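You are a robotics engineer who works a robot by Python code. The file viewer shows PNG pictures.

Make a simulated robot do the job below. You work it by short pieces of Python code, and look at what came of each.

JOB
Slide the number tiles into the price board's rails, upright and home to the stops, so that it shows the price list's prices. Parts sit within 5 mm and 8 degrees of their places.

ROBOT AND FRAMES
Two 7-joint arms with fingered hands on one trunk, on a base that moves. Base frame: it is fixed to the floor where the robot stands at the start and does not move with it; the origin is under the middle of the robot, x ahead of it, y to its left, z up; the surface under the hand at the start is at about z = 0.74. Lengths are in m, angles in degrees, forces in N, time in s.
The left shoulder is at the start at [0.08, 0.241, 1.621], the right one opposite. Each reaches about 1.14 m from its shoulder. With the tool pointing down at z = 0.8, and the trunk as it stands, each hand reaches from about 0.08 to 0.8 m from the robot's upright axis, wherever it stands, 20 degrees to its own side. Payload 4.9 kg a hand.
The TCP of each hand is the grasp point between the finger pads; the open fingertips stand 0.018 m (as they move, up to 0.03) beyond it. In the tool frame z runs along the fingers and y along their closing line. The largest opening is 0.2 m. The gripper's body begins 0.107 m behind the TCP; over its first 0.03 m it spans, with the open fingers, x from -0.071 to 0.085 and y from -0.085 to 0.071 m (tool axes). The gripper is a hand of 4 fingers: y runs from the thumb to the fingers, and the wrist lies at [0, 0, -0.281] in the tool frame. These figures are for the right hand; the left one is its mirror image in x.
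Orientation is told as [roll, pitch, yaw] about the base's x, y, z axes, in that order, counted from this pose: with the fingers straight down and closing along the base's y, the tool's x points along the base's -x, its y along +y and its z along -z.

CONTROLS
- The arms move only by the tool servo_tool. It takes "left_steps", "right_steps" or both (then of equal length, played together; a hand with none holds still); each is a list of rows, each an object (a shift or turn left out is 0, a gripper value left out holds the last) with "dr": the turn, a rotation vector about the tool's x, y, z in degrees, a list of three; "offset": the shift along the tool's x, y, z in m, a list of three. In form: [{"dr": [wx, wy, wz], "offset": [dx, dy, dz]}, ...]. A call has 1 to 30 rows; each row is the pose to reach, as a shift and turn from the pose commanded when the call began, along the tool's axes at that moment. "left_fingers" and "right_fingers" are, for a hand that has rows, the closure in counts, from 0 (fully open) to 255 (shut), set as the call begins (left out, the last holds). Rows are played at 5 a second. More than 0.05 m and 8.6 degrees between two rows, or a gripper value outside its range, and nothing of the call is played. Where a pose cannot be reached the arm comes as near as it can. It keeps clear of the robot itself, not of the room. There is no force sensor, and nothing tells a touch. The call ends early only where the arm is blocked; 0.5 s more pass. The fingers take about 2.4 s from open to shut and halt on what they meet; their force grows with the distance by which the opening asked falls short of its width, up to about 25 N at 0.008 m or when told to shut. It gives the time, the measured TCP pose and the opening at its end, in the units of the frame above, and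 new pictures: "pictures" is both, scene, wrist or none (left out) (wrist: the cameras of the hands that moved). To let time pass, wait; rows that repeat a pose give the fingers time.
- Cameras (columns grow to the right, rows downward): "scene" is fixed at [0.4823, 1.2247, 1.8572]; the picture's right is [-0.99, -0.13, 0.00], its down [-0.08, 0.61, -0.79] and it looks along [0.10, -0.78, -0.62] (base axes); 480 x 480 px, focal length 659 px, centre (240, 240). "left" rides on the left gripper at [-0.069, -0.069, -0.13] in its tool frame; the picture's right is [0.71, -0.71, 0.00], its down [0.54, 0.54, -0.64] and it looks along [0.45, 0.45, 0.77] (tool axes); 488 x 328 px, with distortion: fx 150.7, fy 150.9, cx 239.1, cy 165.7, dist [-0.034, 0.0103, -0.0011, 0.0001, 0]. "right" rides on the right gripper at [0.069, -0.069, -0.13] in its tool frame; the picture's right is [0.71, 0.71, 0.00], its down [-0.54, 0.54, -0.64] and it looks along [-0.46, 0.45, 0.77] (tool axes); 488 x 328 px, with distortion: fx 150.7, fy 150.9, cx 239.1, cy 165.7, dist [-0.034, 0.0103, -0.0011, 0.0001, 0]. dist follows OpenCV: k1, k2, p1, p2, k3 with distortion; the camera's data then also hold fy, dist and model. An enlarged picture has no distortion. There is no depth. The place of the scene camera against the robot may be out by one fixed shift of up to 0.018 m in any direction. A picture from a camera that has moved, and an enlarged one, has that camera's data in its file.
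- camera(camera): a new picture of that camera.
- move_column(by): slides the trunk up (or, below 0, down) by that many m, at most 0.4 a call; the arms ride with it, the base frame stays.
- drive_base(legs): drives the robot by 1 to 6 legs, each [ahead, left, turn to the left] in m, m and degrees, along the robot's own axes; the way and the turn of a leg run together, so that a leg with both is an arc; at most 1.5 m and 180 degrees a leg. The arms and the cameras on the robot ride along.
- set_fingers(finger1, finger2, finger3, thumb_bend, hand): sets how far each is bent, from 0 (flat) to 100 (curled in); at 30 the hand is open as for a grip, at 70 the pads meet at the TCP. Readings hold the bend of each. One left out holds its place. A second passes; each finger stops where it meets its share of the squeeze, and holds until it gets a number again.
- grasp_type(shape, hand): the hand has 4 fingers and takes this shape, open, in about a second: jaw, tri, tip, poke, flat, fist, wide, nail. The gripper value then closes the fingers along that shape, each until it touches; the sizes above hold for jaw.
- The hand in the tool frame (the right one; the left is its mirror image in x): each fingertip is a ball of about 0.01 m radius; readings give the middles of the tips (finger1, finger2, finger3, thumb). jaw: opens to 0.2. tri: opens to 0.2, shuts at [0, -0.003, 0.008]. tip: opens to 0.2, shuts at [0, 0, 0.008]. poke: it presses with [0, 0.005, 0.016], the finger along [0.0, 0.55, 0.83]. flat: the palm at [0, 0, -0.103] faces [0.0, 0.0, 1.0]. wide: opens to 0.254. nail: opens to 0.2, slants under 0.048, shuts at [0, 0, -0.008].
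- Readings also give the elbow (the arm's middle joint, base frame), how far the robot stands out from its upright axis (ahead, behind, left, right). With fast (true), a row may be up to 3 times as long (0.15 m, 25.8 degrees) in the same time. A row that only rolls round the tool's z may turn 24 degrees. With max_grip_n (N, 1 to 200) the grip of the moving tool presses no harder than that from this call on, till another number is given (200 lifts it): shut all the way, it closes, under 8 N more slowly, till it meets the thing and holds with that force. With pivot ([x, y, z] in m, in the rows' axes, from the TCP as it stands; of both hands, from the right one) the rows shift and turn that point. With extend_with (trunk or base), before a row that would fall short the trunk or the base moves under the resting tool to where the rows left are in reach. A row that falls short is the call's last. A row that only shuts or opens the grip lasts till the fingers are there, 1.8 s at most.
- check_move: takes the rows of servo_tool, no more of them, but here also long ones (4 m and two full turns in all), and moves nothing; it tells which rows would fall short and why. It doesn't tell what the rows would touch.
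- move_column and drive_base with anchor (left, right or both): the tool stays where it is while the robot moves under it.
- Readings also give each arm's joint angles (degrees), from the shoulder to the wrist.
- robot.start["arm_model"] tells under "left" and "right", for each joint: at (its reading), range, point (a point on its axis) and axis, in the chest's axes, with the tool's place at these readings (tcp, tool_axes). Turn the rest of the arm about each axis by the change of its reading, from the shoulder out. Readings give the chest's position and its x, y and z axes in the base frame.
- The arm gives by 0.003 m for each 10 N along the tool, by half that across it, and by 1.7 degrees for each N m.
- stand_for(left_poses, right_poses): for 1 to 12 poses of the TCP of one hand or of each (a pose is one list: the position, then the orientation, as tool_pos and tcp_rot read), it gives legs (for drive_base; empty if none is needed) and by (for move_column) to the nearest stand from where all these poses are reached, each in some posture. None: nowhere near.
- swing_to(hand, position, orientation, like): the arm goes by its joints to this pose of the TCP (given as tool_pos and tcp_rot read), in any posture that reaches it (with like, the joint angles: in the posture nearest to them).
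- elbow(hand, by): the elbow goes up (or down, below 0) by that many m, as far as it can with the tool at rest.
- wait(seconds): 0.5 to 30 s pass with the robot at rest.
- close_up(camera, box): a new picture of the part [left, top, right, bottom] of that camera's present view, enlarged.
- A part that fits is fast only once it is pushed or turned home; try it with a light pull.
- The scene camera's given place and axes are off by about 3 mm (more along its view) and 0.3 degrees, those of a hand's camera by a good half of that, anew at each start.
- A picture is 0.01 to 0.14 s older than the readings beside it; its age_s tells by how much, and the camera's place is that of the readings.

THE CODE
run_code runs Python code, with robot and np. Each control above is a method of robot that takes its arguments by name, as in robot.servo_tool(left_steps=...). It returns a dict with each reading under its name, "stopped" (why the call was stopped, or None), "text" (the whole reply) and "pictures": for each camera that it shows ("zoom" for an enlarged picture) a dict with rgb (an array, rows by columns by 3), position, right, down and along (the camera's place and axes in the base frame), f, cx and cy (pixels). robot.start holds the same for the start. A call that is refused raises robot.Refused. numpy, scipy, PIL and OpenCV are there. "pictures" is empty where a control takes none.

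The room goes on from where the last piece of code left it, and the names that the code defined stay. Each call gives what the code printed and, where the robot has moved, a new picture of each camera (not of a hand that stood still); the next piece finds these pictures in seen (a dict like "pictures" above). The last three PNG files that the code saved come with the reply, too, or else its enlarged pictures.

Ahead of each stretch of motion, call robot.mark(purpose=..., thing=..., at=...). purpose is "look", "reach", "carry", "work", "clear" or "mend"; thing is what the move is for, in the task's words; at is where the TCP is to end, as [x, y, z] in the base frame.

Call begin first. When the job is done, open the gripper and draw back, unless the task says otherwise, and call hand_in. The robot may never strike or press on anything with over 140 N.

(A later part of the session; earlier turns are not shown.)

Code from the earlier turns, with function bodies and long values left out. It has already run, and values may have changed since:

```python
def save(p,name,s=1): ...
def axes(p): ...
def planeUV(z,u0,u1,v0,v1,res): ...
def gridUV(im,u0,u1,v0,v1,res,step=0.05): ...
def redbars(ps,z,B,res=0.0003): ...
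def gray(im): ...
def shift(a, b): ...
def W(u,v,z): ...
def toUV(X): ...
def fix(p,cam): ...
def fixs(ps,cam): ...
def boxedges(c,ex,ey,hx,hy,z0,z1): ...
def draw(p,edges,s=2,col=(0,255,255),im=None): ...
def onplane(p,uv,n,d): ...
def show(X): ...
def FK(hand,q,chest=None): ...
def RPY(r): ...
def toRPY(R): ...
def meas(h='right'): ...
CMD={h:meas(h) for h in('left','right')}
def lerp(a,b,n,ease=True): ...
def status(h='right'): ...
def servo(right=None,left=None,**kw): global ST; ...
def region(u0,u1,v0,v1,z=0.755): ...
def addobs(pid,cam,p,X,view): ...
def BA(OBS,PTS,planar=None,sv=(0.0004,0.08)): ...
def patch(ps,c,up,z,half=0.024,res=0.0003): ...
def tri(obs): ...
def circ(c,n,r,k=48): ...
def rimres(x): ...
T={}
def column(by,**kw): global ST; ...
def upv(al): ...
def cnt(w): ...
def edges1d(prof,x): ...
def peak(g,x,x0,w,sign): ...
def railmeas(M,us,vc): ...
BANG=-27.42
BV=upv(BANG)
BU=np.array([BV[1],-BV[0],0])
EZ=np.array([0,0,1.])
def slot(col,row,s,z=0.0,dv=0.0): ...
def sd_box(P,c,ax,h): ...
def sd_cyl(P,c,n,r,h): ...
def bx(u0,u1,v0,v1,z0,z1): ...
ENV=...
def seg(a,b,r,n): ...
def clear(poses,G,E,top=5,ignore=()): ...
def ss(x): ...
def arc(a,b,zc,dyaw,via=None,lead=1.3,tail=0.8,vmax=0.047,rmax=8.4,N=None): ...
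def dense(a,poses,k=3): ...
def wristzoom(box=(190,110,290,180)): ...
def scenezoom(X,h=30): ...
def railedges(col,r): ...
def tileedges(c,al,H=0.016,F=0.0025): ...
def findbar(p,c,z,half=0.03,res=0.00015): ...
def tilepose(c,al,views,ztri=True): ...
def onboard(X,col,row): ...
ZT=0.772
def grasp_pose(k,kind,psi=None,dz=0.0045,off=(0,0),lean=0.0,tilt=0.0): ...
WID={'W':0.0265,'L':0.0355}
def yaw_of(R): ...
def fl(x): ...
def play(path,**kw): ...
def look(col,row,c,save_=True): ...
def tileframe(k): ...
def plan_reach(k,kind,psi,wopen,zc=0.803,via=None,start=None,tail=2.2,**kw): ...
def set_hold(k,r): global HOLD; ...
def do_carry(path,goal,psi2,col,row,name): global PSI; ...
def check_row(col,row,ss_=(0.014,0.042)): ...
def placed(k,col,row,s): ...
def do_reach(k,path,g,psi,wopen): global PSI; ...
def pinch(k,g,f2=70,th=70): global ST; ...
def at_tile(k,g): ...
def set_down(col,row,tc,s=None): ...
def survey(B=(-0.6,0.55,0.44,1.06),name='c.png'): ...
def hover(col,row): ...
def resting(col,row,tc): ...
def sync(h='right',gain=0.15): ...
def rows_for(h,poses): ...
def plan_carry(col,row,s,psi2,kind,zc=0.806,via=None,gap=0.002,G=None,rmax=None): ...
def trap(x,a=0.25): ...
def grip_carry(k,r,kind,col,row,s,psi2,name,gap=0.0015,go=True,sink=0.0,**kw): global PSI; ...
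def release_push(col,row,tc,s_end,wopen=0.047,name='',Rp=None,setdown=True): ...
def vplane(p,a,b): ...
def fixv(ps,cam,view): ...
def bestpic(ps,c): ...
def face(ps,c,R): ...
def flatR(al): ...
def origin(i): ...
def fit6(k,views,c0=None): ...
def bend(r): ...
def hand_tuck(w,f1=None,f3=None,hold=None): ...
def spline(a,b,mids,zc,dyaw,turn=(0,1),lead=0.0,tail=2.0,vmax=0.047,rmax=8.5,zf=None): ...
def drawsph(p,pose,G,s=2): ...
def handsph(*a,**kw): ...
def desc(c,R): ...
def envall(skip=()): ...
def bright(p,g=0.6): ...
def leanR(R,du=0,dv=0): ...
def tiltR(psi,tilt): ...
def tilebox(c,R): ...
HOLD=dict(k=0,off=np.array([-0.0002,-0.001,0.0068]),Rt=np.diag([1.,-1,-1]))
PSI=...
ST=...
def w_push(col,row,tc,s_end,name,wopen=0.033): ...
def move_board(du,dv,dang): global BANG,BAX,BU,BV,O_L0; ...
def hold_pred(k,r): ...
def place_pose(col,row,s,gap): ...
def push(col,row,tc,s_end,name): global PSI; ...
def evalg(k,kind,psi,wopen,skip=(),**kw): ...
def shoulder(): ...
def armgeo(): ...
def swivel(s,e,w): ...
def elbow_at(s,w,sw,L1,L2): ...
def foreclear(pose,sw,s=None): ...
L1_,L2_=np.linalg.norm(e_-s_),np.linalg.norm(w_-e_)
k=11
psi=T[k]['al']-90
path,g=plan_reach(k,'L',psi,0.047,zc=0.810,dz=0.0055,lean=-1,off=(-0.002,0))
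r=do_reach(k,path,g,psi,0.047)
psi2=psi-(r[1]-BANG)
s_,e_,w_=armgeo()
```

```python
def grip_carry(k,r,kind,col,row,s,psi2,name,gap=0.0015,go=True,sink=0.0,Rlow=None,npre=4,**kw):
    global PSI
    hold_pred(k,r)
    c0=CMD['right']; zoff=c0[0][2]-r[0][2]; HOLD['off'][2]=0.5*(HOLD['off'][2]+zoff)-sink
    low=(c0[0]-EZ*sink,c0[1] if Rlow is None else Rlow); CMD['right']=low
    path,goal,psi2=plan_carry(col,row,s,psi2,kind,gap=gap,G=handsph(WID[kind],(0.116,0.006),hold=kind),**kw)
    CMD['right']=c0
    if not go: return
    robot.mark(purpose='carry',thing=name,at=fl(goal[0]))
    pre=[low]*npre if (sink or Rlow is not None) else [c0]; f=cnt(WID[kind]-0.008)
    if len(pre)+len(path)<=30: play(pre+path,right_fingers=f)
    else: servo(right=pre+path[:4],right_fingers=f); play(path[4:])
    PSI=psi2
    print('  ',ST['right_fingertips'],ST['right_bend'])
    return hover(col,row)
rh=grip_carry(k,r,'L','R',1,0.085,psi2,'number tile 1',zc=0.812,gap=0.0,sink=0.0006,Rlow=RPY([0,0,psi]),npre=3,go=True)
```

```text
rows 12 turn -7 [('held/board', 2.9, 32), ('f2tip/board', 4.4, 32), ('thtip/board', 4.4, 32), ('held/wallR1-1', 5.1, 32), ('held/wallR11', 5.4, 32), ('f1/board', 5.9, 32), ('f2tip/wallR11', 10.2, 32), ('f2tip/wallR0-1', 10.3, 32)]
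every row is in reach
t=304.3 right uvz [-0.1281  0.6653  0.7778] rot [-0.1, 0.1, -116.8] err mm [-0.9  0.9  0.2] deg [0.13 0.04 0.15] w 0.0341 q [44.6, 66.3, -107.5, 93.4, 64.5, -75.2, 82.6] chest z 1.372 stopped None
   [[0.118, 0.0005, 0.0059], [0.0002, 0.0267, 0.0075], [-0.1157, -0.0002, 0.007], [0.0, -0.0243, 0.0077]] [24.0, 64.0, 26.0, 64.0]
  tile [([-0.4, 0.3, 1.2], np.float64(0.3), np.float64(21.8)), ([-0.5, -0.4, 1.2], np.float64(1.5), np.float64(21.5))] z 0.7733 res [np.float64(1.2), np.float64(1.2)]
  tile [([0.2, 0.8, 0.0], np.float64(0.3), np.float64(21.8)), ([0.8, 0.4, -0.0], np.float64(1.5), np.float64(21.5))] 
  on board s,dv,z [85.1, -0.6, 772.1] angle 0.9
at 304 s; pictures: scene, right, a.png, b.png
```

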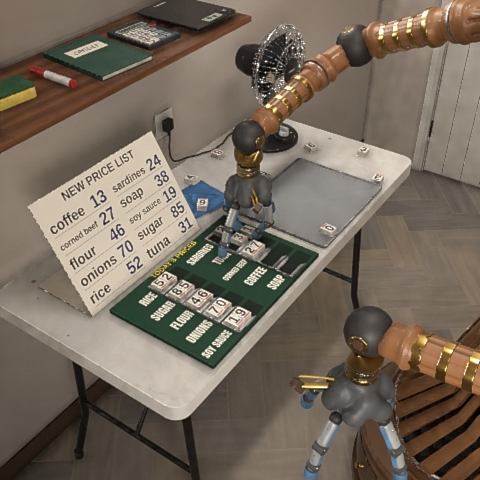

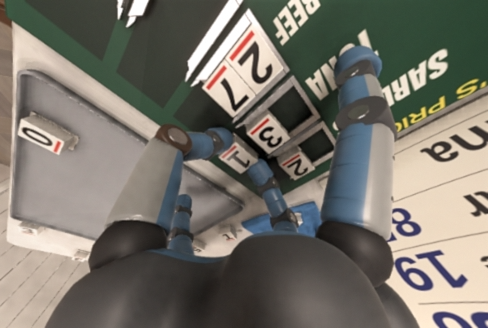

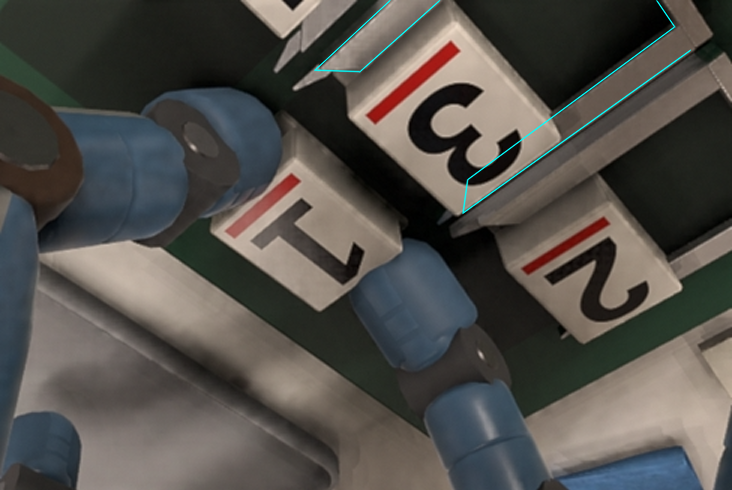

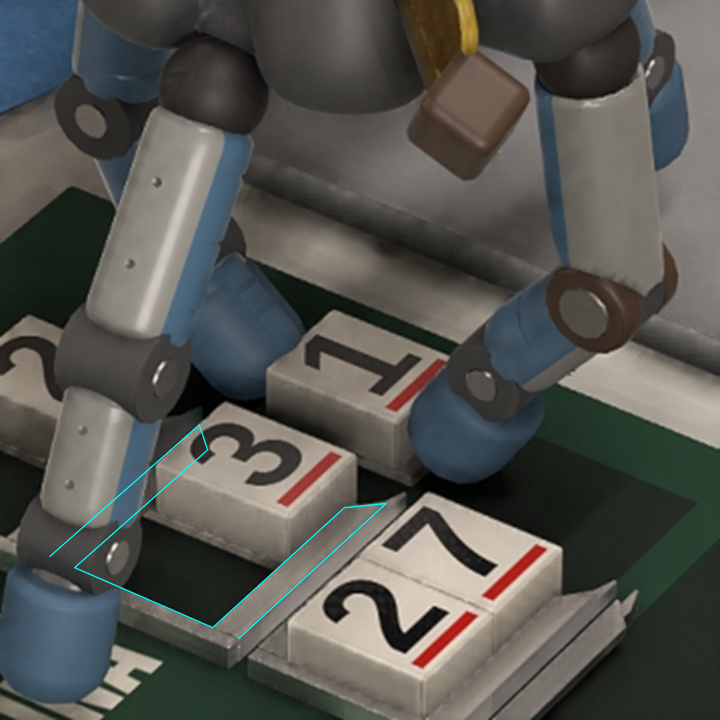

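```python
push('R',1,rh[0],0.0402,'number tile 1')
o=check_row('R',1)
placed(23,'R',1,0.014); placed(11,'R',1,0.042)
k=6
for psi in (T[k]['al']-180,T[k]['al']-360):
    path,g=plan_reach(k,'W',psi,0.040,zc=0.812,dz=0.0052)
    p2=-207.2 if psi>-100 else -27.2
    pl=(slot('R',3,0.083,ZT+0.005),RPY([0,0,p2])); Rl=leanR(pl[1],dv=-8); pe=(slot('R',3,0.043,ZT+0.005),Rl)
    print(' place',clear([pl],handsph(WID['W'],(0.116,0.006)),envall([k]),6))
    print(' push',clear(dense((pl[0],Rl),[pe]),handsph(0.033,(0.116,0.006)),envall([k]),6))
    mid=[(g[0]*(1-x)+pl[0]*x+EZ*0.03,RPY([0,0,psi+(p2-psi)*x])) for x in (0.33,0.66)]
    print(robot.check_move(right_steps=rows_for('right',[g]+mid+[pl,pe]))['text'].split('\n')[0])
print(ST["right joints allow a turn about the tool's z of"])
```

```text
t=306.4 right uvz [-0.0973  0.6665  0.7779] rot [0.0, -0.2, -117.1] err mm [0.9 1.7 1.1] deg [-0.18  0.09  0.1 ] w 0.0479 q [48.6, 66.5, -108.8, 96.2, 63.6, -75.6, 82.1] chest z 1.372 stopped None
t=310.4 right uvz [-0.1408  0.6672  0.8011] rot [0.0, -0.3, -117.1] err mm [1.2 1.7 0.3] deg [-0.27  0.14  0.1 ] w 0.009 q [43.2, 67.7, -105.7, 94.5, 65.8, -77.5, 84.3] chest z 1.3699 stopped None
   [[0.1458, -0.0002, -0.0135], [-0.0001, 0.0137, 0.0083], [-0.1453, -0.0003, -0.0131], [0.0001, -0.0132, 0.0078]] [0.0, 68.0, 0.0, 68.0]
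  tile [([0.3, -0.3, 0.0], np.float64(-0.0), np.float64(21.9))] 
  s,dv [14.3 -0.3] angle -0.0
  tile [([0.3, -0.6, 0.0], np.float64(-0.0), np.float64(21.9))] 
  s,dv [42.3 -0.6] angle -0.0
rows 12 turn 68 [('f2tip/table', 3.2, 35), ('thtip/table', 3.2, 35), ('f2tip/T6', 6.2, 35), ('thtip/T6', 6.2, 35), ('f2tip/F6', 9.2, 35), ('thtip/F6', 9.2, 35), ('f2/T6', 12.5, 35)]
every row is in reach
 place [('f2tip/board', 3.8, 0), ('thtip/board', 3.8, 0), ('f1/board', 5.3, 0), ('thtip/lipR3-1', 10.7, 0), ('thtip/lipR31', 10.7, 0), ('f2/board', 14.3, 0)]
 push [('f2tip/board', 3.9, 0), ('thtip/board', 3.9, 0), ('f1/T11', 4.7, 2), ('thtip/stopR3', 8.3, 2), ('thtip/lipR31', 9.2, 1), ('f3/board', 10.6, 1)]
every row is in reach
rows 18 turn -112 [('f2tip/table', 3.2, 53), ('thtip/table', 3.2, 53), ('f1/card', 6.1, 19), ('f2tip/T6', 6.2, 53), ('thtip/T6', 6.2, 53), ('f2tip/F6', 9.2, 53), ('thtip/F6', 9.2, 53)]
every row is in reach
 place [('f2tip/board', 3.8, 0), ('thtip/board', 3.8, 0), ('f3/board', 5.3, 0), ('f2tip/lipR3-1', 10.7, 0), ('f2tip/lipR31', 10.7, 0), ('f2/board', 14.3, 0)]
 push [('thtip/board', 3.9, 0), ('f2tip/board', 3.9, 0), ('f3/T11', 4.7, 2), ('f2tip/stopR3', 8.3, 2), ('f2tip/lipR31', 9.2, 1), ('f1/board', 10.6, 1)]
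every row is in reach
[120.0, -260.0]
at 310 s; pictures: scene, right, a.png, b.png
```

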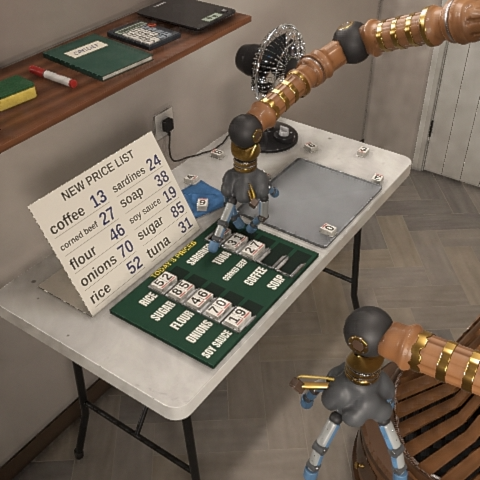

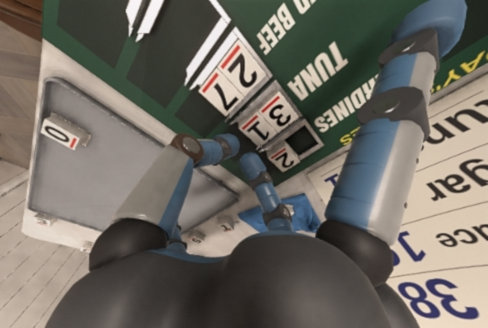

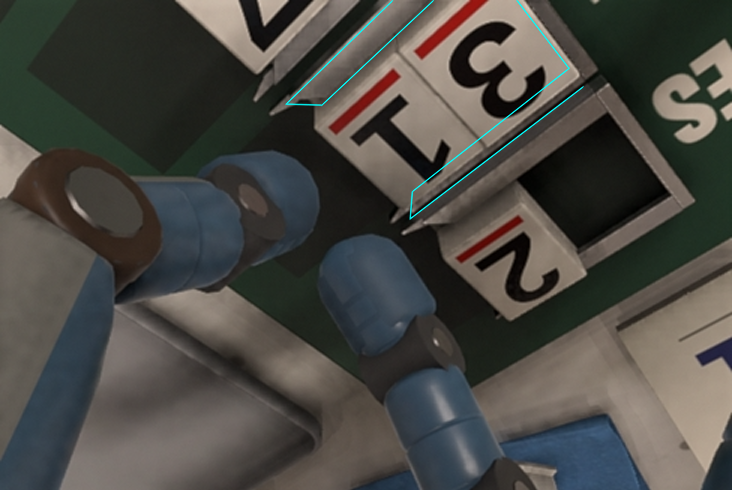

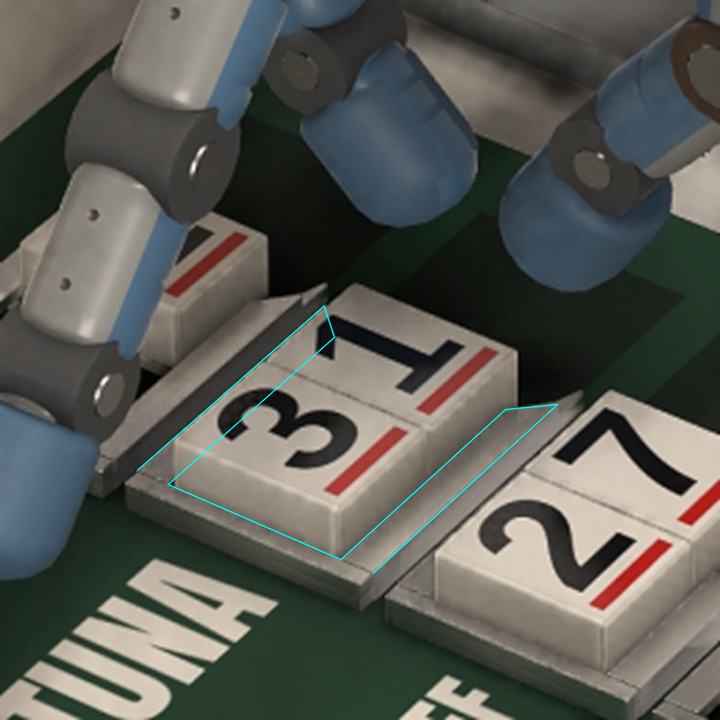

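```python
psi=T[k]['al']-180
path,g=plan_reach(k,'W',psi,0.040,zc=0.812,dz=0.0048)
r=do_reach(k,path,g,psi,0.040)
psi2=psi-(r[1]-BANG)
grip_carry(k,r,'W','R',3,0.083,psi2,'number tile 1',zc=0.812,gap=0.0,go=False)
```

```text
rows 12 turn 68 [('f2tip/table', 2.8, 35), ('thtip/table', 2.8, 35), ('f2tip/T6', 6.2, 35), ('thtip/T6', 6.2, 35), ('f2tip/F6', 9.0, 35), ('thtip/F6', 9.0, 35), ('f2/T6', 12.4, 35)]
every row is in reach
t=313.2 right uvz [0.0499 0.8093 0.7631] rot [-0.1, 0.1, -49.0] err mm [ 0.8 -0.4  2.3] deg [ 0.01  0.14 -0.1 ] w 0.0398 q [54.7, 73.6, -113.3, 79.0, 76.8, -64.8, -10.2] chest z 1.3719 stopped None
  tile [([-1.3, 0.8, 0.0], np.float64(-0.3), np.float64(22.2))] 
  tile [([-0.1, 0.1, 0.0], np.float64(-0.1), np.float64(21.9))] 
  tile in tool [0.6 1.1 7.1]
   [[0.1458, -0.0002, -0.0135], [0.0003, 0.0302, 0.0079], [-0.1453, -0.0003, -0.0131], [-0.0008, -0.0291, 0.0085]] [0.0, 62.0, 0.0, 62.0]
rows 25 turn -158 [('held/board', 3.2, 71), ('f2tip/board', 4.7, 71), ('thtip/board', 4.7, 71), ('held/wallR3-1', 5.1, 71), ('held/wallR31', 5.6, 71), ('f1/board', 6.2, 71), ('thtip/lipR3-1', 10.5, 71), ('held/wallR41', 10.7, 71)]
every row is in reach
at 313 s; pictures: scene, right, a.png, b.png
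```

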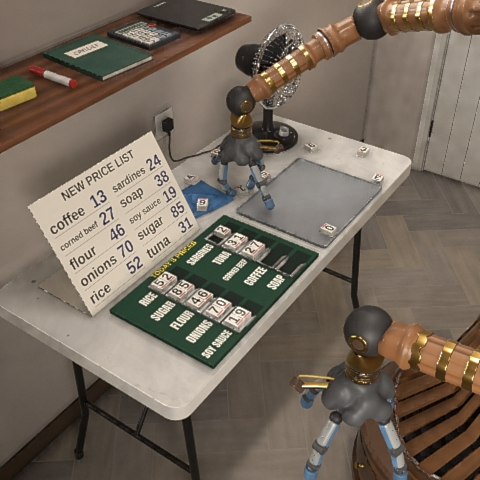

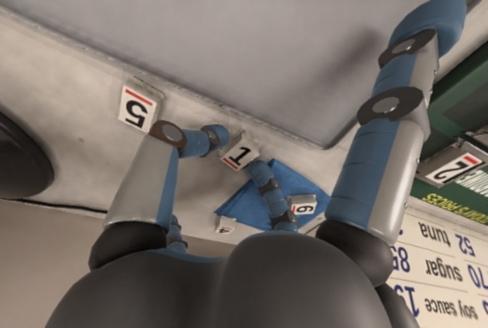

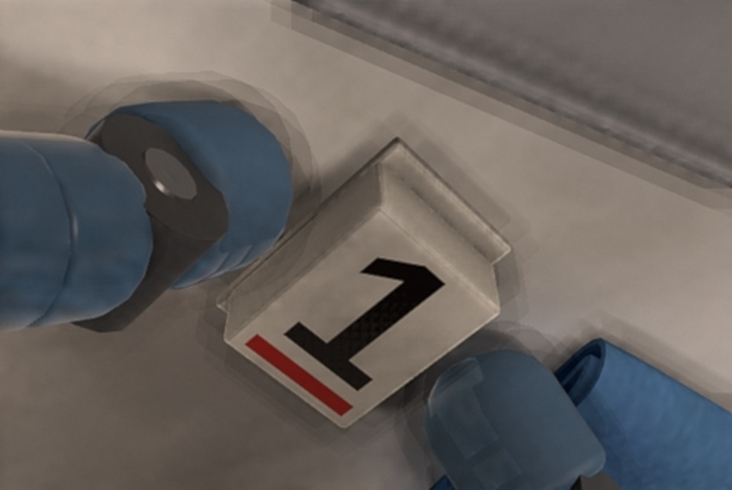

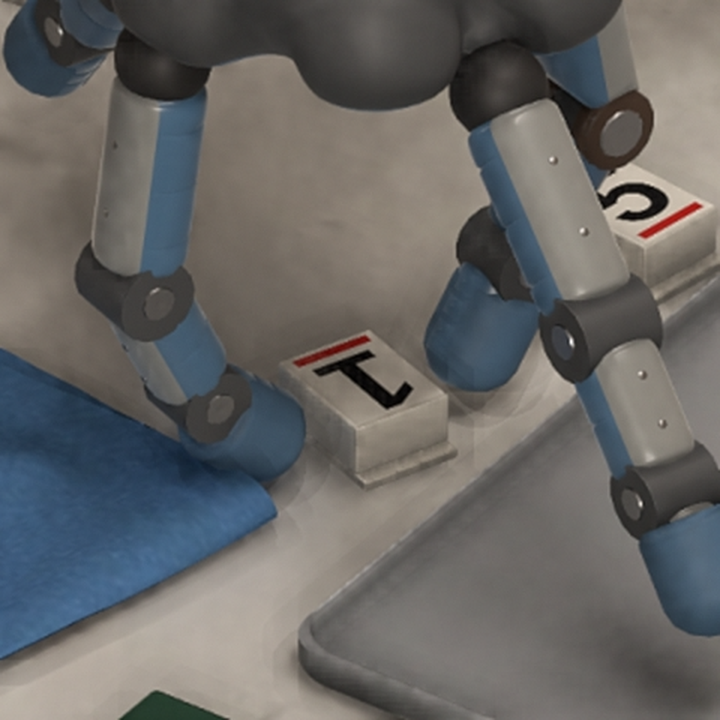

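```python
rh=grip_carry(k,r,'W','R',3,0.082,psi2,'number tile 1',zc=0.812,gap=0.0,sink=0.0008,npre=3,go=True)
```

```text
rows 25 turn -158 [('held/board', 2.4, 71), ('f2tip/board', 3.9, 71), ('thtip/board', 3.9, 71), ('held/wallR3-1', 4.0, 71), ('held/wallR31', 4.6, 71), ('f1/board', 5.4, 71), ('thtip/lipR3-1', 9.9, 71), ('held/wallR41', 10.0, 71)]
every row is in reach
t=320.3 right uvz [-0.1284  0.5536  0.7787] rot [0.2, 0.1, 152.9] err mm [-0.9 -0.4  1.6] deg [-0.22  0.   -0.16] w 0.0251 q [54.1, 42.8, -99.2, 108.1, 42.3, -97.2, 172.0] chest z 1.3699 stopped None
   [[0.1167, -0.0001, 0.0061], [-0.0006, 0.0211, 0.0082], [-0.1162, -0.0013, 0.0075], [-0.0002, -0.0222, 0.0083]] [26.0, 66.0, 26.0, 65.0]
  tile [([-1.8, -2.8, 0.6], np.float64(0.1), np.float64(22.0)), ([-1.8, -2.8, 0.6], np.float64(0.2), np.float64(21.9))] z 0.7742 res [np.float64(0.0), np.float64(0.0)]
  tile [([-1.5, -3.1, 0.0], np.float64(0.1), np.float64(22.0)), ([-1.1, -2.4, 0.0], np.float64(0.2), np.float64(21.9))] 
  on board s,dv,z [81.5, -3.4, 773.6] angle 0.1
at 320 s; pictures: scene, right, a.png, b.png
```

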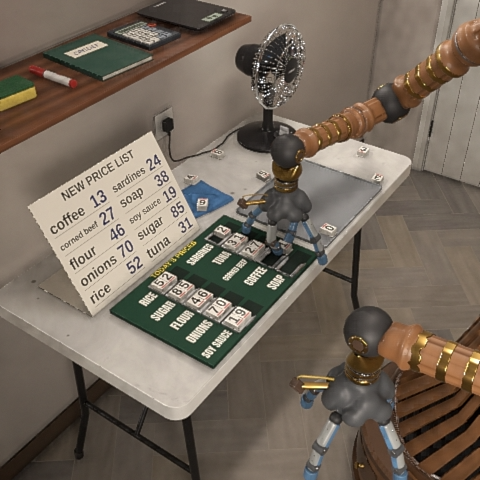

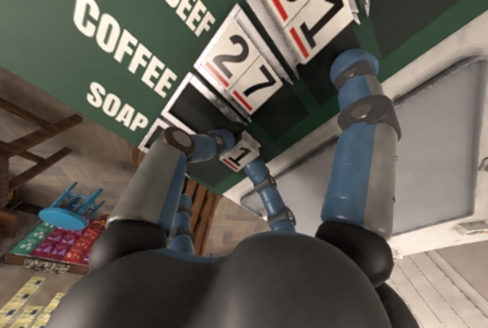

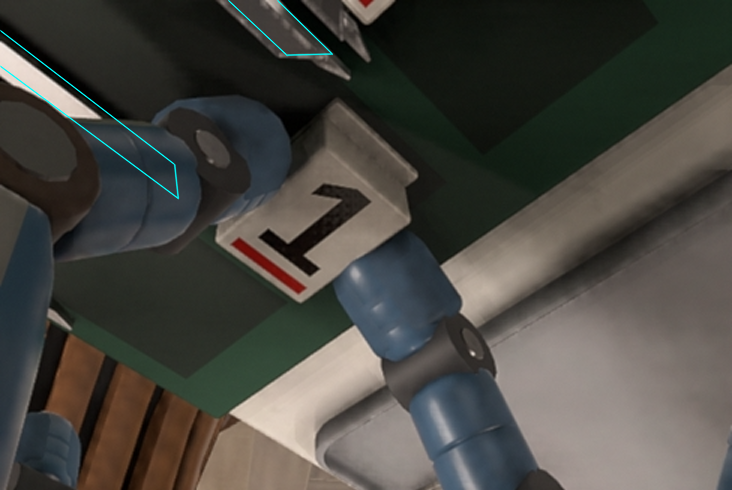

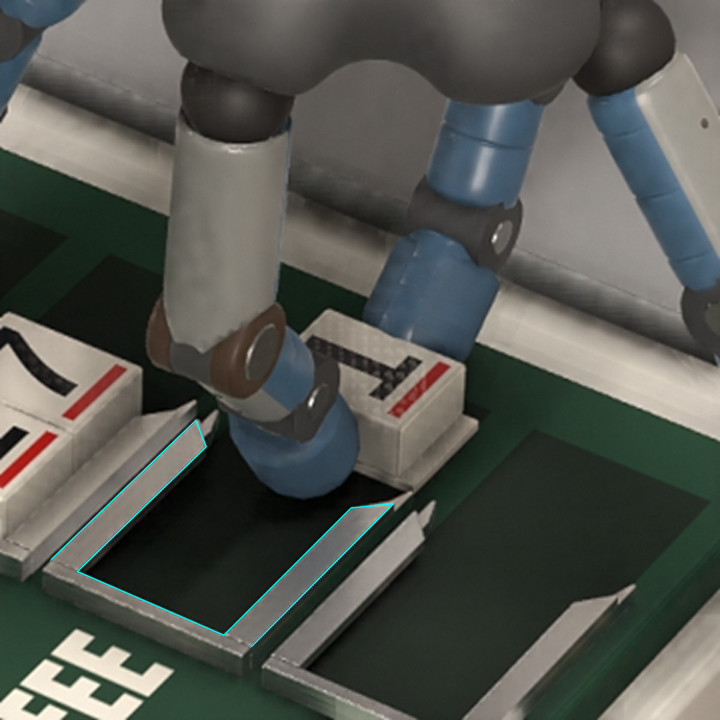

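```python
def w_push(col,row,tc,s_end,name,wopen=0.036,lean=-9,dpsi=0,go=True):
    global PSI
    p,R=CMD['right']; d=onboard(tc,col,row)
    fixit=d[2]-ZT>0.002 or abs(d[1])>0.0015
    p1=p-EZ*max(d[2]-ZT,0)-BV*d[1] if fixit else p
    Rl=leanR(RPY([0,0,PSI+dpsi]),dv=lean); sg=np.sign(Rl[:,1]@BU); tip=Rl@np.array([0,sg*(wopen/2+0.01),0.008])
    at=lambda s:(slot(col,row,s+0.024,ZT-0.003)-tip,Rl)      # rear tip against a tile whose centre is at s
    a=at(d[0]+0.003); e=at(s_end); n=int(np.ceil((d[0]+0.003-s_end)/0.009))
    rows=[(p1,R)]+lerp((p1,R),a,2,False)+lerp(a,e,n)+[e,(e[0]+BU*0.002+EZ*0.008,Rl),(e[0]+BU*0.002+EZ*0.026,Rl)]
    print(clear(dense(rows[0],rows[1:]),handsph(wopen,(0.116,0.006)),envall([HOLD['k']]),6))
    ck=robot.check_move(right_steps=rows_for('right',rows))['text'].split('\n')[0]; print(ck)
    if not go or 'every row' not in ck: return
    robot.mark(purpose='work',thing=f'slide {name} into its rail',at=fl(e[0]))
    if fixit: servo(right=[(p1,R)])
    servo(right=rows,right_fingers=cnt(wopen)); sync(); PSI+=dpsi
    print('  ',ST['right_fingertips'],ST['right_bend'])
tc=slot('R',3,0.0812,0.7740,-0.0034)
w_push('R',3,tc,0.045,'number tile 1',dpsi=3,go=False)
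```

```text
[('thtip/board', 2.2, 0), ('f2tip/board', 2.2, 0), ('thtip/stopR3', 5.0, 20), ('f1/T11', 6.4, 12), ('f1/board', 6.7, 0), ('thtip/lipR3-1', 7.1, 18)]
every row is in reach
at 320 s; pictures: scene
```

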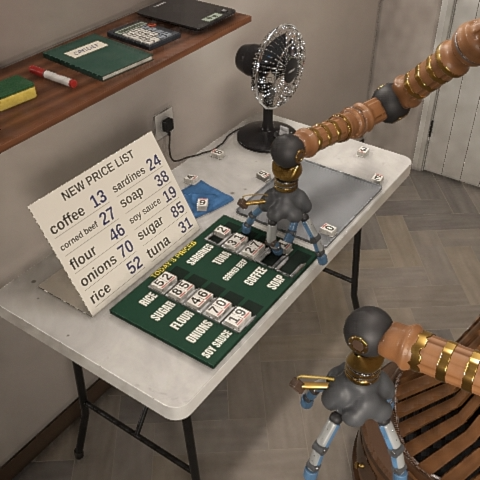

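```python
w_push('R',3,tc,0.047,'number tile 1',dpsi=3)
o=check_row('R',3,(0.048,))
for kk in (23,11,9,10):
    q=tilepose(T[kk]['c'],BANG,[scenezoom(T[kk]['c'],24)],False)
```

```text
[('thtip/board', 2.2, 0), ('f2tip/board', 2.2, 0), ('f1/T11', 6.4, 13), ('f1/board', 6.7, 0), ('thtip/stopR3', 6.8, 20), ('thtip/lipR3-1', 7.1, 10)]
every row is in reach
t=320.9 right uvz [-0.1295  0.5568  0.7768] rot [0.2, 0.1, 152.9] err mm [-0.6  0.7  1.7] deg [-0.22  0.   -0.16] w 0.0252 q [53.8, 42.8, -98.9, 107.6, 42.3, -97.0, 171.7] chest z 1.37 stopped None
t=324.9 right uvz [-0.1651  0.5513  0.8019] rot [0.8, 9.0, 156.0] err mm [-1.1 -0.3 -0.8] deg [-0.29  0.12 -0.14] w 0.037 q [49.6, 31.0, -90.6, 111.4, 23.4, -106.2, 163.7] chest z 1.3699 stopped None
   [[0.143, 0.0, -0.011], [-0.0006, 0.0274, 0.0077], [-0.1447, -0.0002, -0.0134], [0.0006, -0.0274, 0.0079]] [0.0, 63.0, 0.0, 63.0]
  tile [([-1.2, -0.5, 0.0], np.float64(-0.4), np.float64(21.9))] 
  s,dv [46.8 -0.5] angle -0.4
  tile [([0.3, -0.3, 0.0], np.float64(0.0), np.float64(21.9))] 
  tile [([0.3, -0.6, 0.0], np.float64(0.1), np.float64(22.1))] 
  tile [([0.3, -0.1, 0.0], np.float64(0.1), np.float64(22.0))]
at 325 s; pictures: scene, right, a.png, b.png
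```

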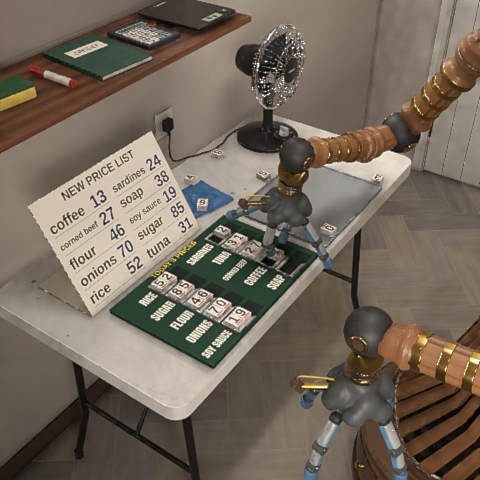

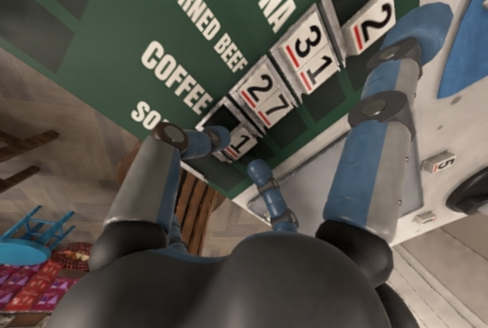

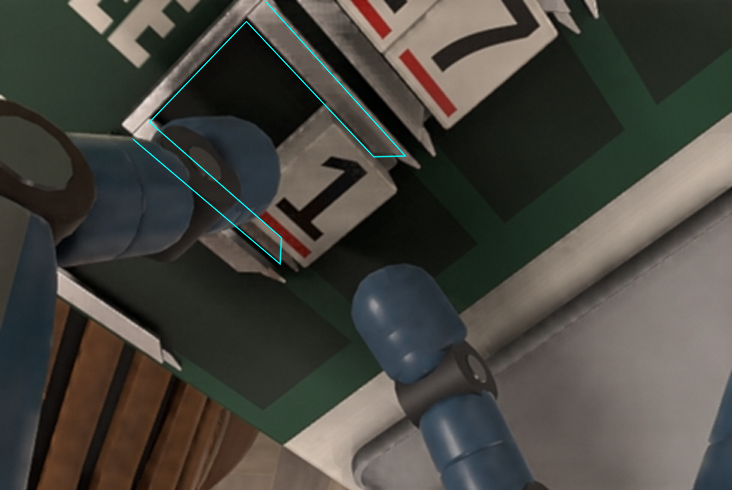

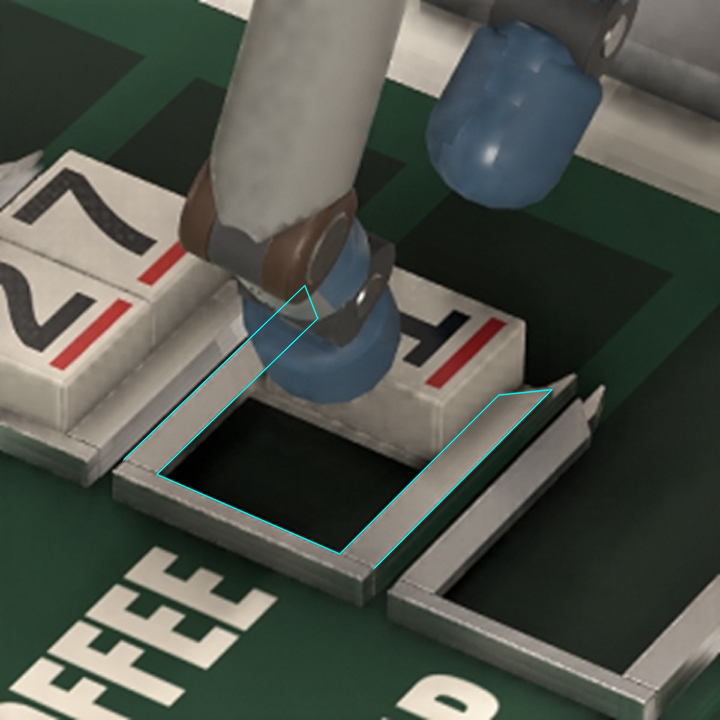

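```python
placed(6,'R',3,0.0468)
k=22; psi=T[k]['al']-90
path,g=plan_reach(k,'L',psi,0.047,zc=0.812,dz=0.0047)
evalg(k,'L',psi,0.047,dz=0.0047)
cc=clear(dense(CMD['right'],path),handsph(0.047),envall(),1); assert cc[0][1]>2
r=do_reach(k,path,g,psi,0.047)
psi2=psi-(r[1]-BANG)
grip_carry(k,r,'L','R',3,0.085,psi2,'number tile 3',zc=0.812,gap=0.0,go=False)
```

```text
rows 18 turn -1 [('f2tip/table', 2.8, 53), ('thtip/table', 2.8, 53), ('f2tip/F22', 5.7, 53), ('thtip/F22', 5.7, 53), ('f2tip/T22', 5.7, 52), ('thtip/T22', 5.7, 52), ('f2/T22', 11.9, 53)]
every row is in reach
22 L -205 {'dz': 0.0047} 
   open [('f2/table', 13.3), ('th/table', 13.3), ('f1/table', 21.3)] 
   half [('f1/table', 12.3), ('f3/table', 12.3), ('f2/table', 13.3)] 
   sunk [('f1/table', 4.3), ('f3/table', 4.3), ('f2/table', 13.3)]
t=329.7 right uvz [0.465  0.6054 0.7601] rot [0.1, 0.0, 155.0] err mm [-2.1 -2.3 -0.7] deg [-0.09  0.04  0.25] w 0.0488 q [105.6, 82.7, -127.9, 101.9, 72.1, -55.2, 119.6] chest z 1.3682 stopped None
  tile [([-0.5, -0.9, 0.0], np.float64(-0.3), np.float64(22.0))] 
  tile in tool [ 0.  -3.5  4. ]
   [[0.143, 0.0, -0.011], [0.0001, 0.0332, 0.0082], [-0.146, -0.0008, -0.013], [-0.0003, -0.0331, 0.0083]] [0.0, 61.0, 0.0, 60.0]
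rows 18 turn 88 [('held/board', 1.6, 50), ('f2tip/board', 3.1, 50), ('thtip/board', 3.1, 50), ('f1/board', 4.6, 50), ('held/wallR3-1', 6.8, 50), ('held/wallR31', 6.9, 50), ('held/F6', 10.3, 50), ('held/T6', 10.3, 47)]
every row is in reach
at 330 s; pictures: scene, right, a.png, b.png
```

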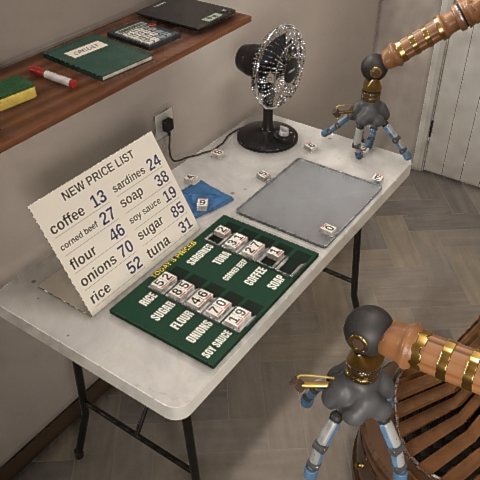

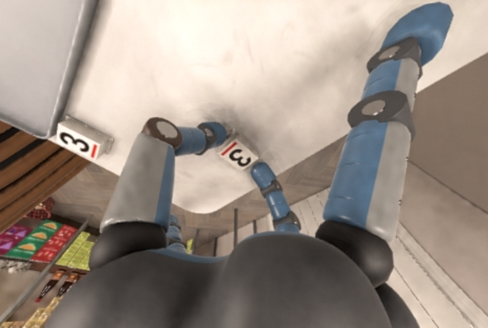

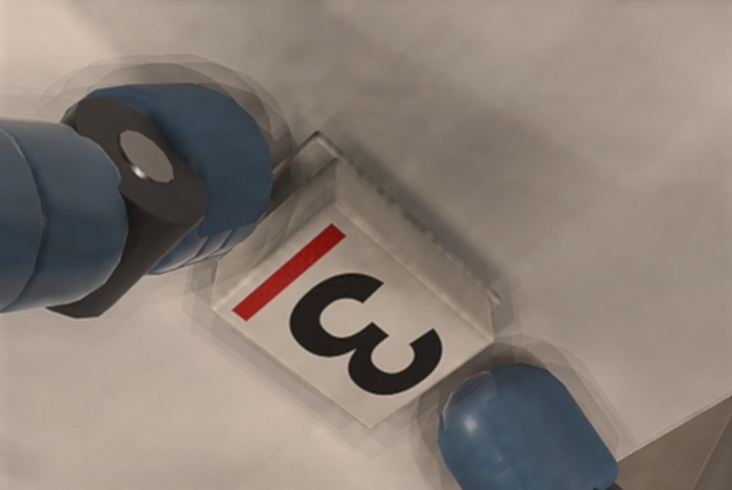

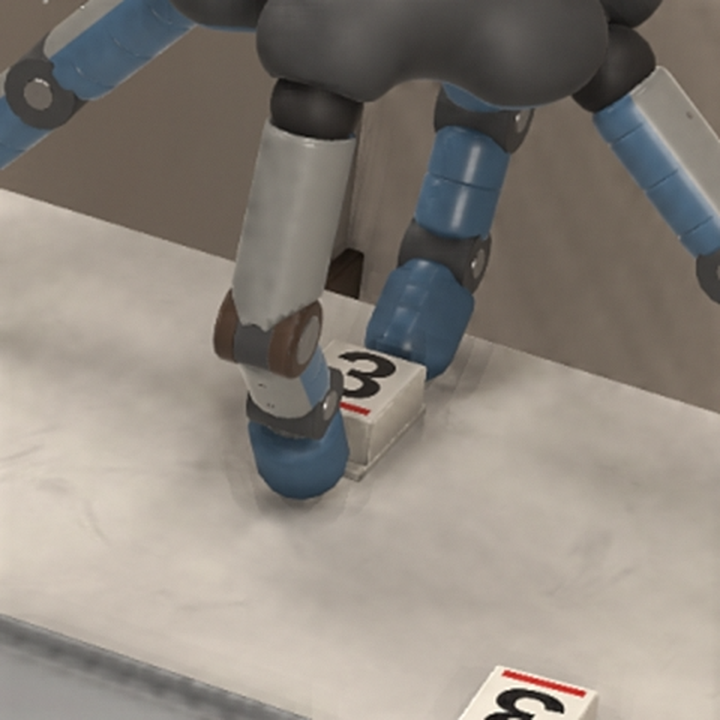

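```python
rh=grip_carry(k,r,'L','R',3,0.085,psi2,'number tile 3',zc=0.812,gap=0.0005,go=True)
```

```text
rows 18 turn 88 [('held/board', 2.1, 50), ('f2tip/board', 3.6, 50), ('thtip/board', 3.6, 50), ('f1/board', 5.1, 50), ('held/wallR3-1', 6.9, 50), ('held/wallR31', 7.0, 50), ('held/T6', 10.3, 47), ('held/F6', 10.4, 50)]
every row is in reach
t=335.3 right uvz [-0.1247  0.5551  0.7759] rot [0.1, -0.3, -117.2] err mm [-0.  -1.3 -0.9] deg [-0.31  0.05 -0.35] w 0.0344 q [41.6, 74.1, -120.0, 108.3, 63.5, -68.4, 103.3] chest z 1.3705 stopped None
   [[0.1161, 0.0001, 0.0069], [-0.0001, 0.0255, 0.007], [-0.1159, 0.0005, 0.0064], [0.0007, -0.0248, 0.0074]] [26.0, 64.0, 26.0, 63.0]
  tile [([-1.2, -2.2, -0.0], np.float64(0.3), np.float64(22.1))] 
  tile [([-1.2, -2.2, -0.0], np.float64(0.3), np.float64(22.1))] 
  on board s,dv,z [85.0, -1.6, 771.6] angle 0.3
at 335 s; pictures: scene, right, a.png, b.png
```

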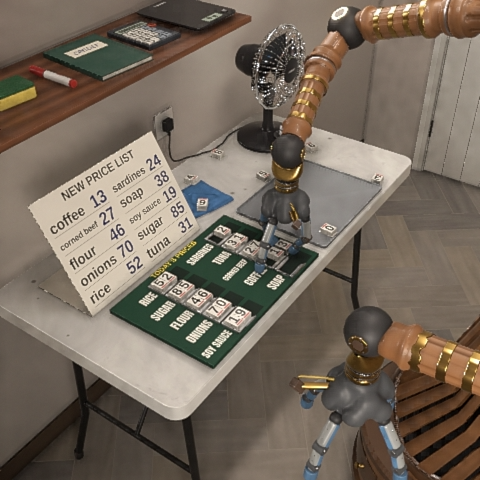

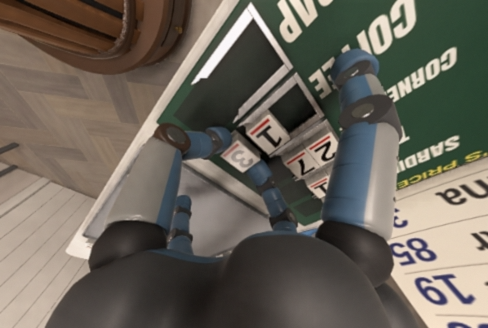

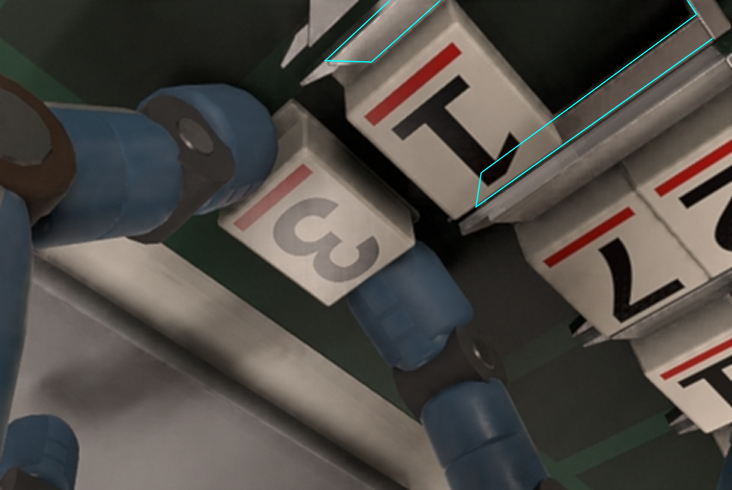

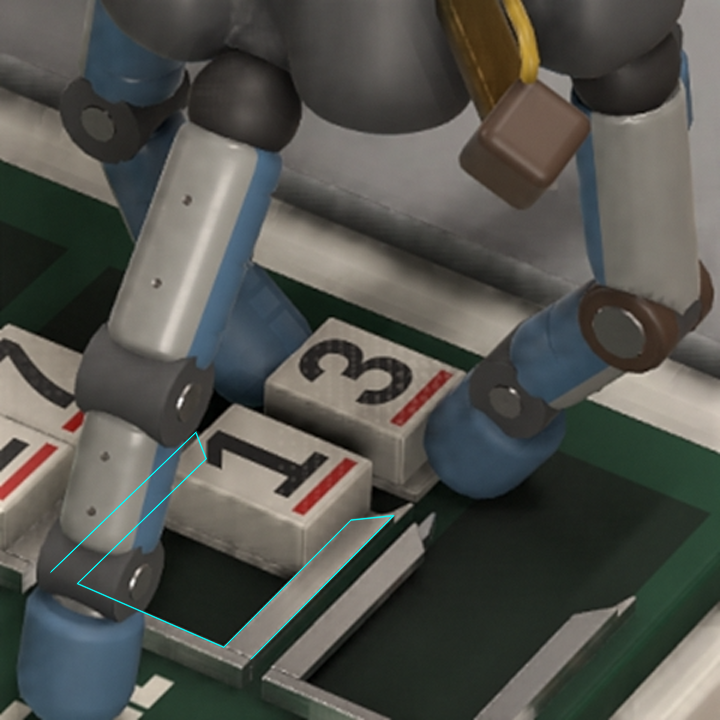

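```python
push('R',3,slot('R',3,0.085,0.7722,-0.00205),0.0402,'number tile 3')
o=check_row('R',3)
placed(6,'R',3,0.014); placed(22,'R',3,0.042)
k=18
b=scenezoom(T[k]['c'],20); r=tilepose(T[k]['c'],T[k]['al'],[b],False); save(b,'c.png')
for psi in (T[k]['al']-180,T[k]['al']):
    path,g=plan_reach(k,'W',psi,0.040,zc=0.812,dz=0.0045)
    p2=psi-(T[k]['al']-BANG)
    pl=(slot('R',4,0.083,ZT+0.005),RPY([0,0,p2])); Rl=leanR(pl[1],dv=-9); pe=(slot('R',4,0.043,ZT+0.005),Rl)
    print(' place',clear([pl],handsph(WID['W'],(0.116,0.006)),envall([k]),6))
    m0=[(CMD['right'][0]*(1-x)+g[0]*x+EZ*0.02,RPY([0,0,PSI+(psi-PSI)*x])) for x in (0.33,0.66)]
    mid=[(g[0]*(1-x)+pl[0]*x+EZ*0.03,RPY([0,0,psi+(p2-psi)*x])) for x in (0.33,0.66)]
    print(robot.check_move(right_steps=rows_for('right',m0+[g]+mid+[pl,pe]))['text'].split('\n')[0])
s_,e_,w_=armgeo(); print(swivel(s_,e_,w_),show(e_))
```

```text
t=335.8 right uvz [-0.1256  0.5563  0.7754] rot [0.0, -0.3, -117.2] err mm [-0.3 -0.1 -1.2] deg [-0.27  0.14 -0.35] w 0.0344 q [41.6, 74.2, -119.9, 108.1, 63.7, -68.4, 103.0] chest z 1.3705 stopped None
t=337.9 right uvz [-0.0951  0.5541  0.7756] rot [0.1, -0.2, -117.2] err mm [-0.9 -0.4 -1.2] deg [-0.22  0.    0.  ] w 0.0481 q [45.4, 74.9, -121.9, 111.0, 62.3, -67.6, 102.7] chest z 1.3721 stopped None
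t=342.0 right uvz [-0.1387  0.5553  0.803 ] rot [0.1, -0.2, -117.2] err mm [ 0.2 -0.6  2.2] deg [-0.22  0.    0.  ] w 0.0086 q [40.6, 75.6, -117.5, 109.7, 65.6, -70.4, 104.0] chest z 1.3698 stopped None
   [[0.1459, -0.0005, -0.0134], [-0.0001, 0.0137, 0.0078], [-0.1453, 0.0003, -0.0126], [0.0004, -0.0138, 0.0078]] [0.0, 68.0, 0.0, 68.0]
  tile [([0.3, -0.6, 0.0], np.float64(-0.1), np.float64(22.1))] 
  s,dv [14.3 -0.6] angle -0.1
  tile [([0.3, 0.1, 0.0], np.float64(-0.0), np.float64(22.2))] 
  s,dv [42.3  0.1] angle -0.0
  tile [([-0.2, -0.3, -0.0], np.float64(-0.0), np.float64(22.0))] 
rows 15 turn 6 [('f2tip/table', 3.1, 44), ('thtip/table', 3.1, 44), ('f2tip/T18', 6.2, 43), ('thtip/T18', 6.2, 43), ('f2tip/F18', 8.8, 44), ('thtip/F18', 8.8, 44), ('f2/T18', 12.3, 44)]
every row is in reach
 place [('f2tip/board', 3.8, 0), ('thtip/board', 3.8, 0), ('f1/board', 5.3, 0), ('thtip/lipR4-1', 10.7, 0), ('thtip/lipR41', 10.7, 0), ('f2/board', 14.3, 0)]
every row is in reach
rows 28 turn 186 [('f2tip/table', 3.1, 83), ('thtip/table', 3.1, 83), ('f2tip/T18', 6.2, 82), ('thtip/T18', 6.2, 82), ('f2tip/F18', 8.8, 83), ('thtip/F18', 8.8, 83), ('f2/T18', 12.3, 83)]
every row is in reach
 place [('f2tip/board', 3.8, 0), ('thtip/board', 3.8, 0), ('f3/board', 5.3, 0), ('f2tip/lipR4-1', 10.7, 0), ('f2tip/lipR41', 10.7, 0), ('f2/board', 14.3, 0)]
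every row is in reach
84.21647526195183 [0.245 0.608 1.244]
at 342 s; pictures: scene, right, a.png, b.png, c.png
```

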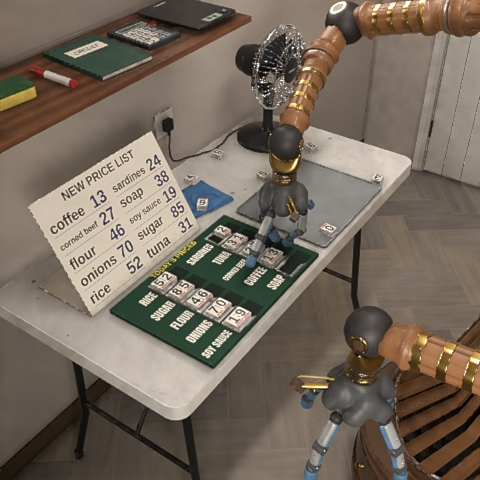

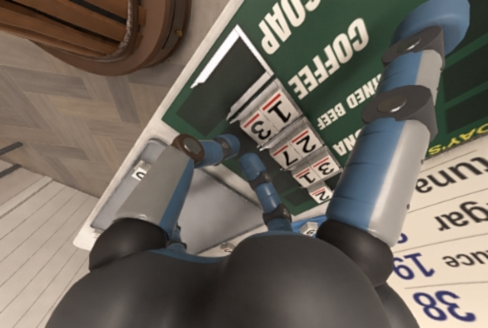

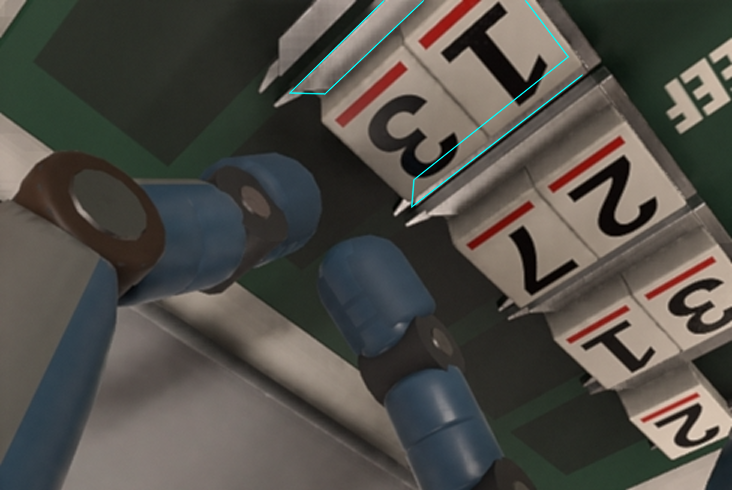

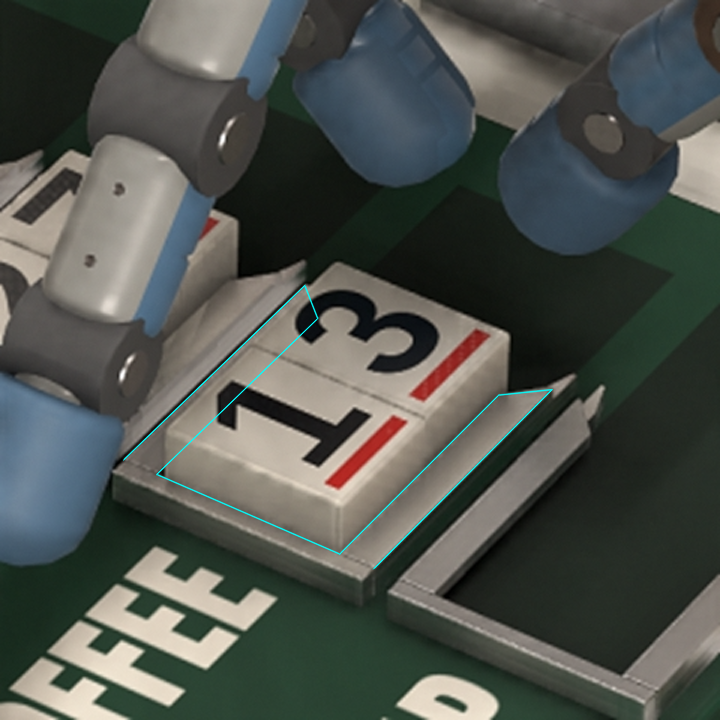

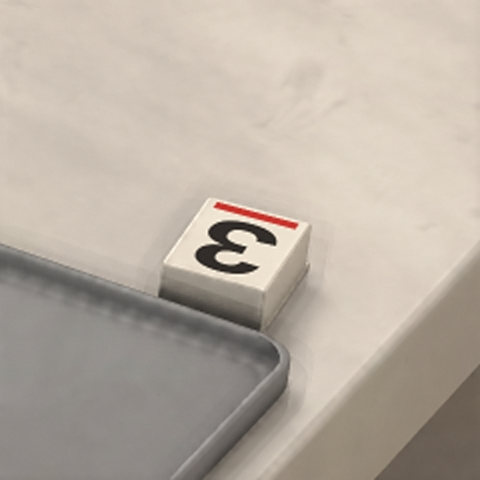

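```python
psi=T[k]['al']-180
path,g=plan_reach(k,'W',psi,0.040,zc=0.812,dz=0.0045,off=(0,-0.001))
r=do_reach(k,path,g,psi,0.040)
psi2=psi-(r[1]-BANG)
grip_carry(k,r,'W','R',4,0.083,psi2,'number tile 3',zc=0.812,gap=0.0,go=False)
```

```text
rows 15 turn 6 [('f2tip/table', 3.1, 44), ('thtip/table', 3.1, 44), ('thtip/T18', 6.2, 43), ('f2tip/T18', 6.2, 43), ('thtip/F18', 8.8, 44), ('f2tip/F18', 8.8, 44), ('th/T18', 12.3, 44)]
every row is in reach
t=346.1 right uvz [0.3375 0.496  0.7629] rot [0.1, -0.2, -111.0] err mm [-0.6 -0.2  1.8] deg [-0.22 -0.02  0.1 ] w 0.0406 q [93.7, 92.4, -146.8, 123.2, 51.9, -43.8, 66.1] chest z 1.3753 stopped None
  tile [([-1.0, -2.1, 0.0], np.float64(-0.2), np.float64(21.0))] 
  tile [([-0.2, -0.4, -0.0], np.float64(-0.0), np.float64(21.8))] 
  tile in tool [ 2.6 -1.5  6.3]
   [[0.1459, -0.0005, -0.0134], [0.0, 0.03, 0.0079], [-0.1453, 0.0003, -0.0126], [-0.0001, -0.0303, 0.0077]] [0.0, 62.0, 0.0, 62.0]
rows 17 turn -96 [('held/board', 2.7, 47), ('held/wallR4-1', 4.1, 47), ('f2tip/board', 4.2, 47), ('thtip/board', 4.2, 47), ('f1/board', 5.7, 47), ('held/wallR41', 6.7, 47), ('thtip/lipR4-1', 8.5, 47), ('thtip/wallR4-1', 12.2, 47)]
every row is in reach
at 346 s; pictures: scene, right, a.png, b.png
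```

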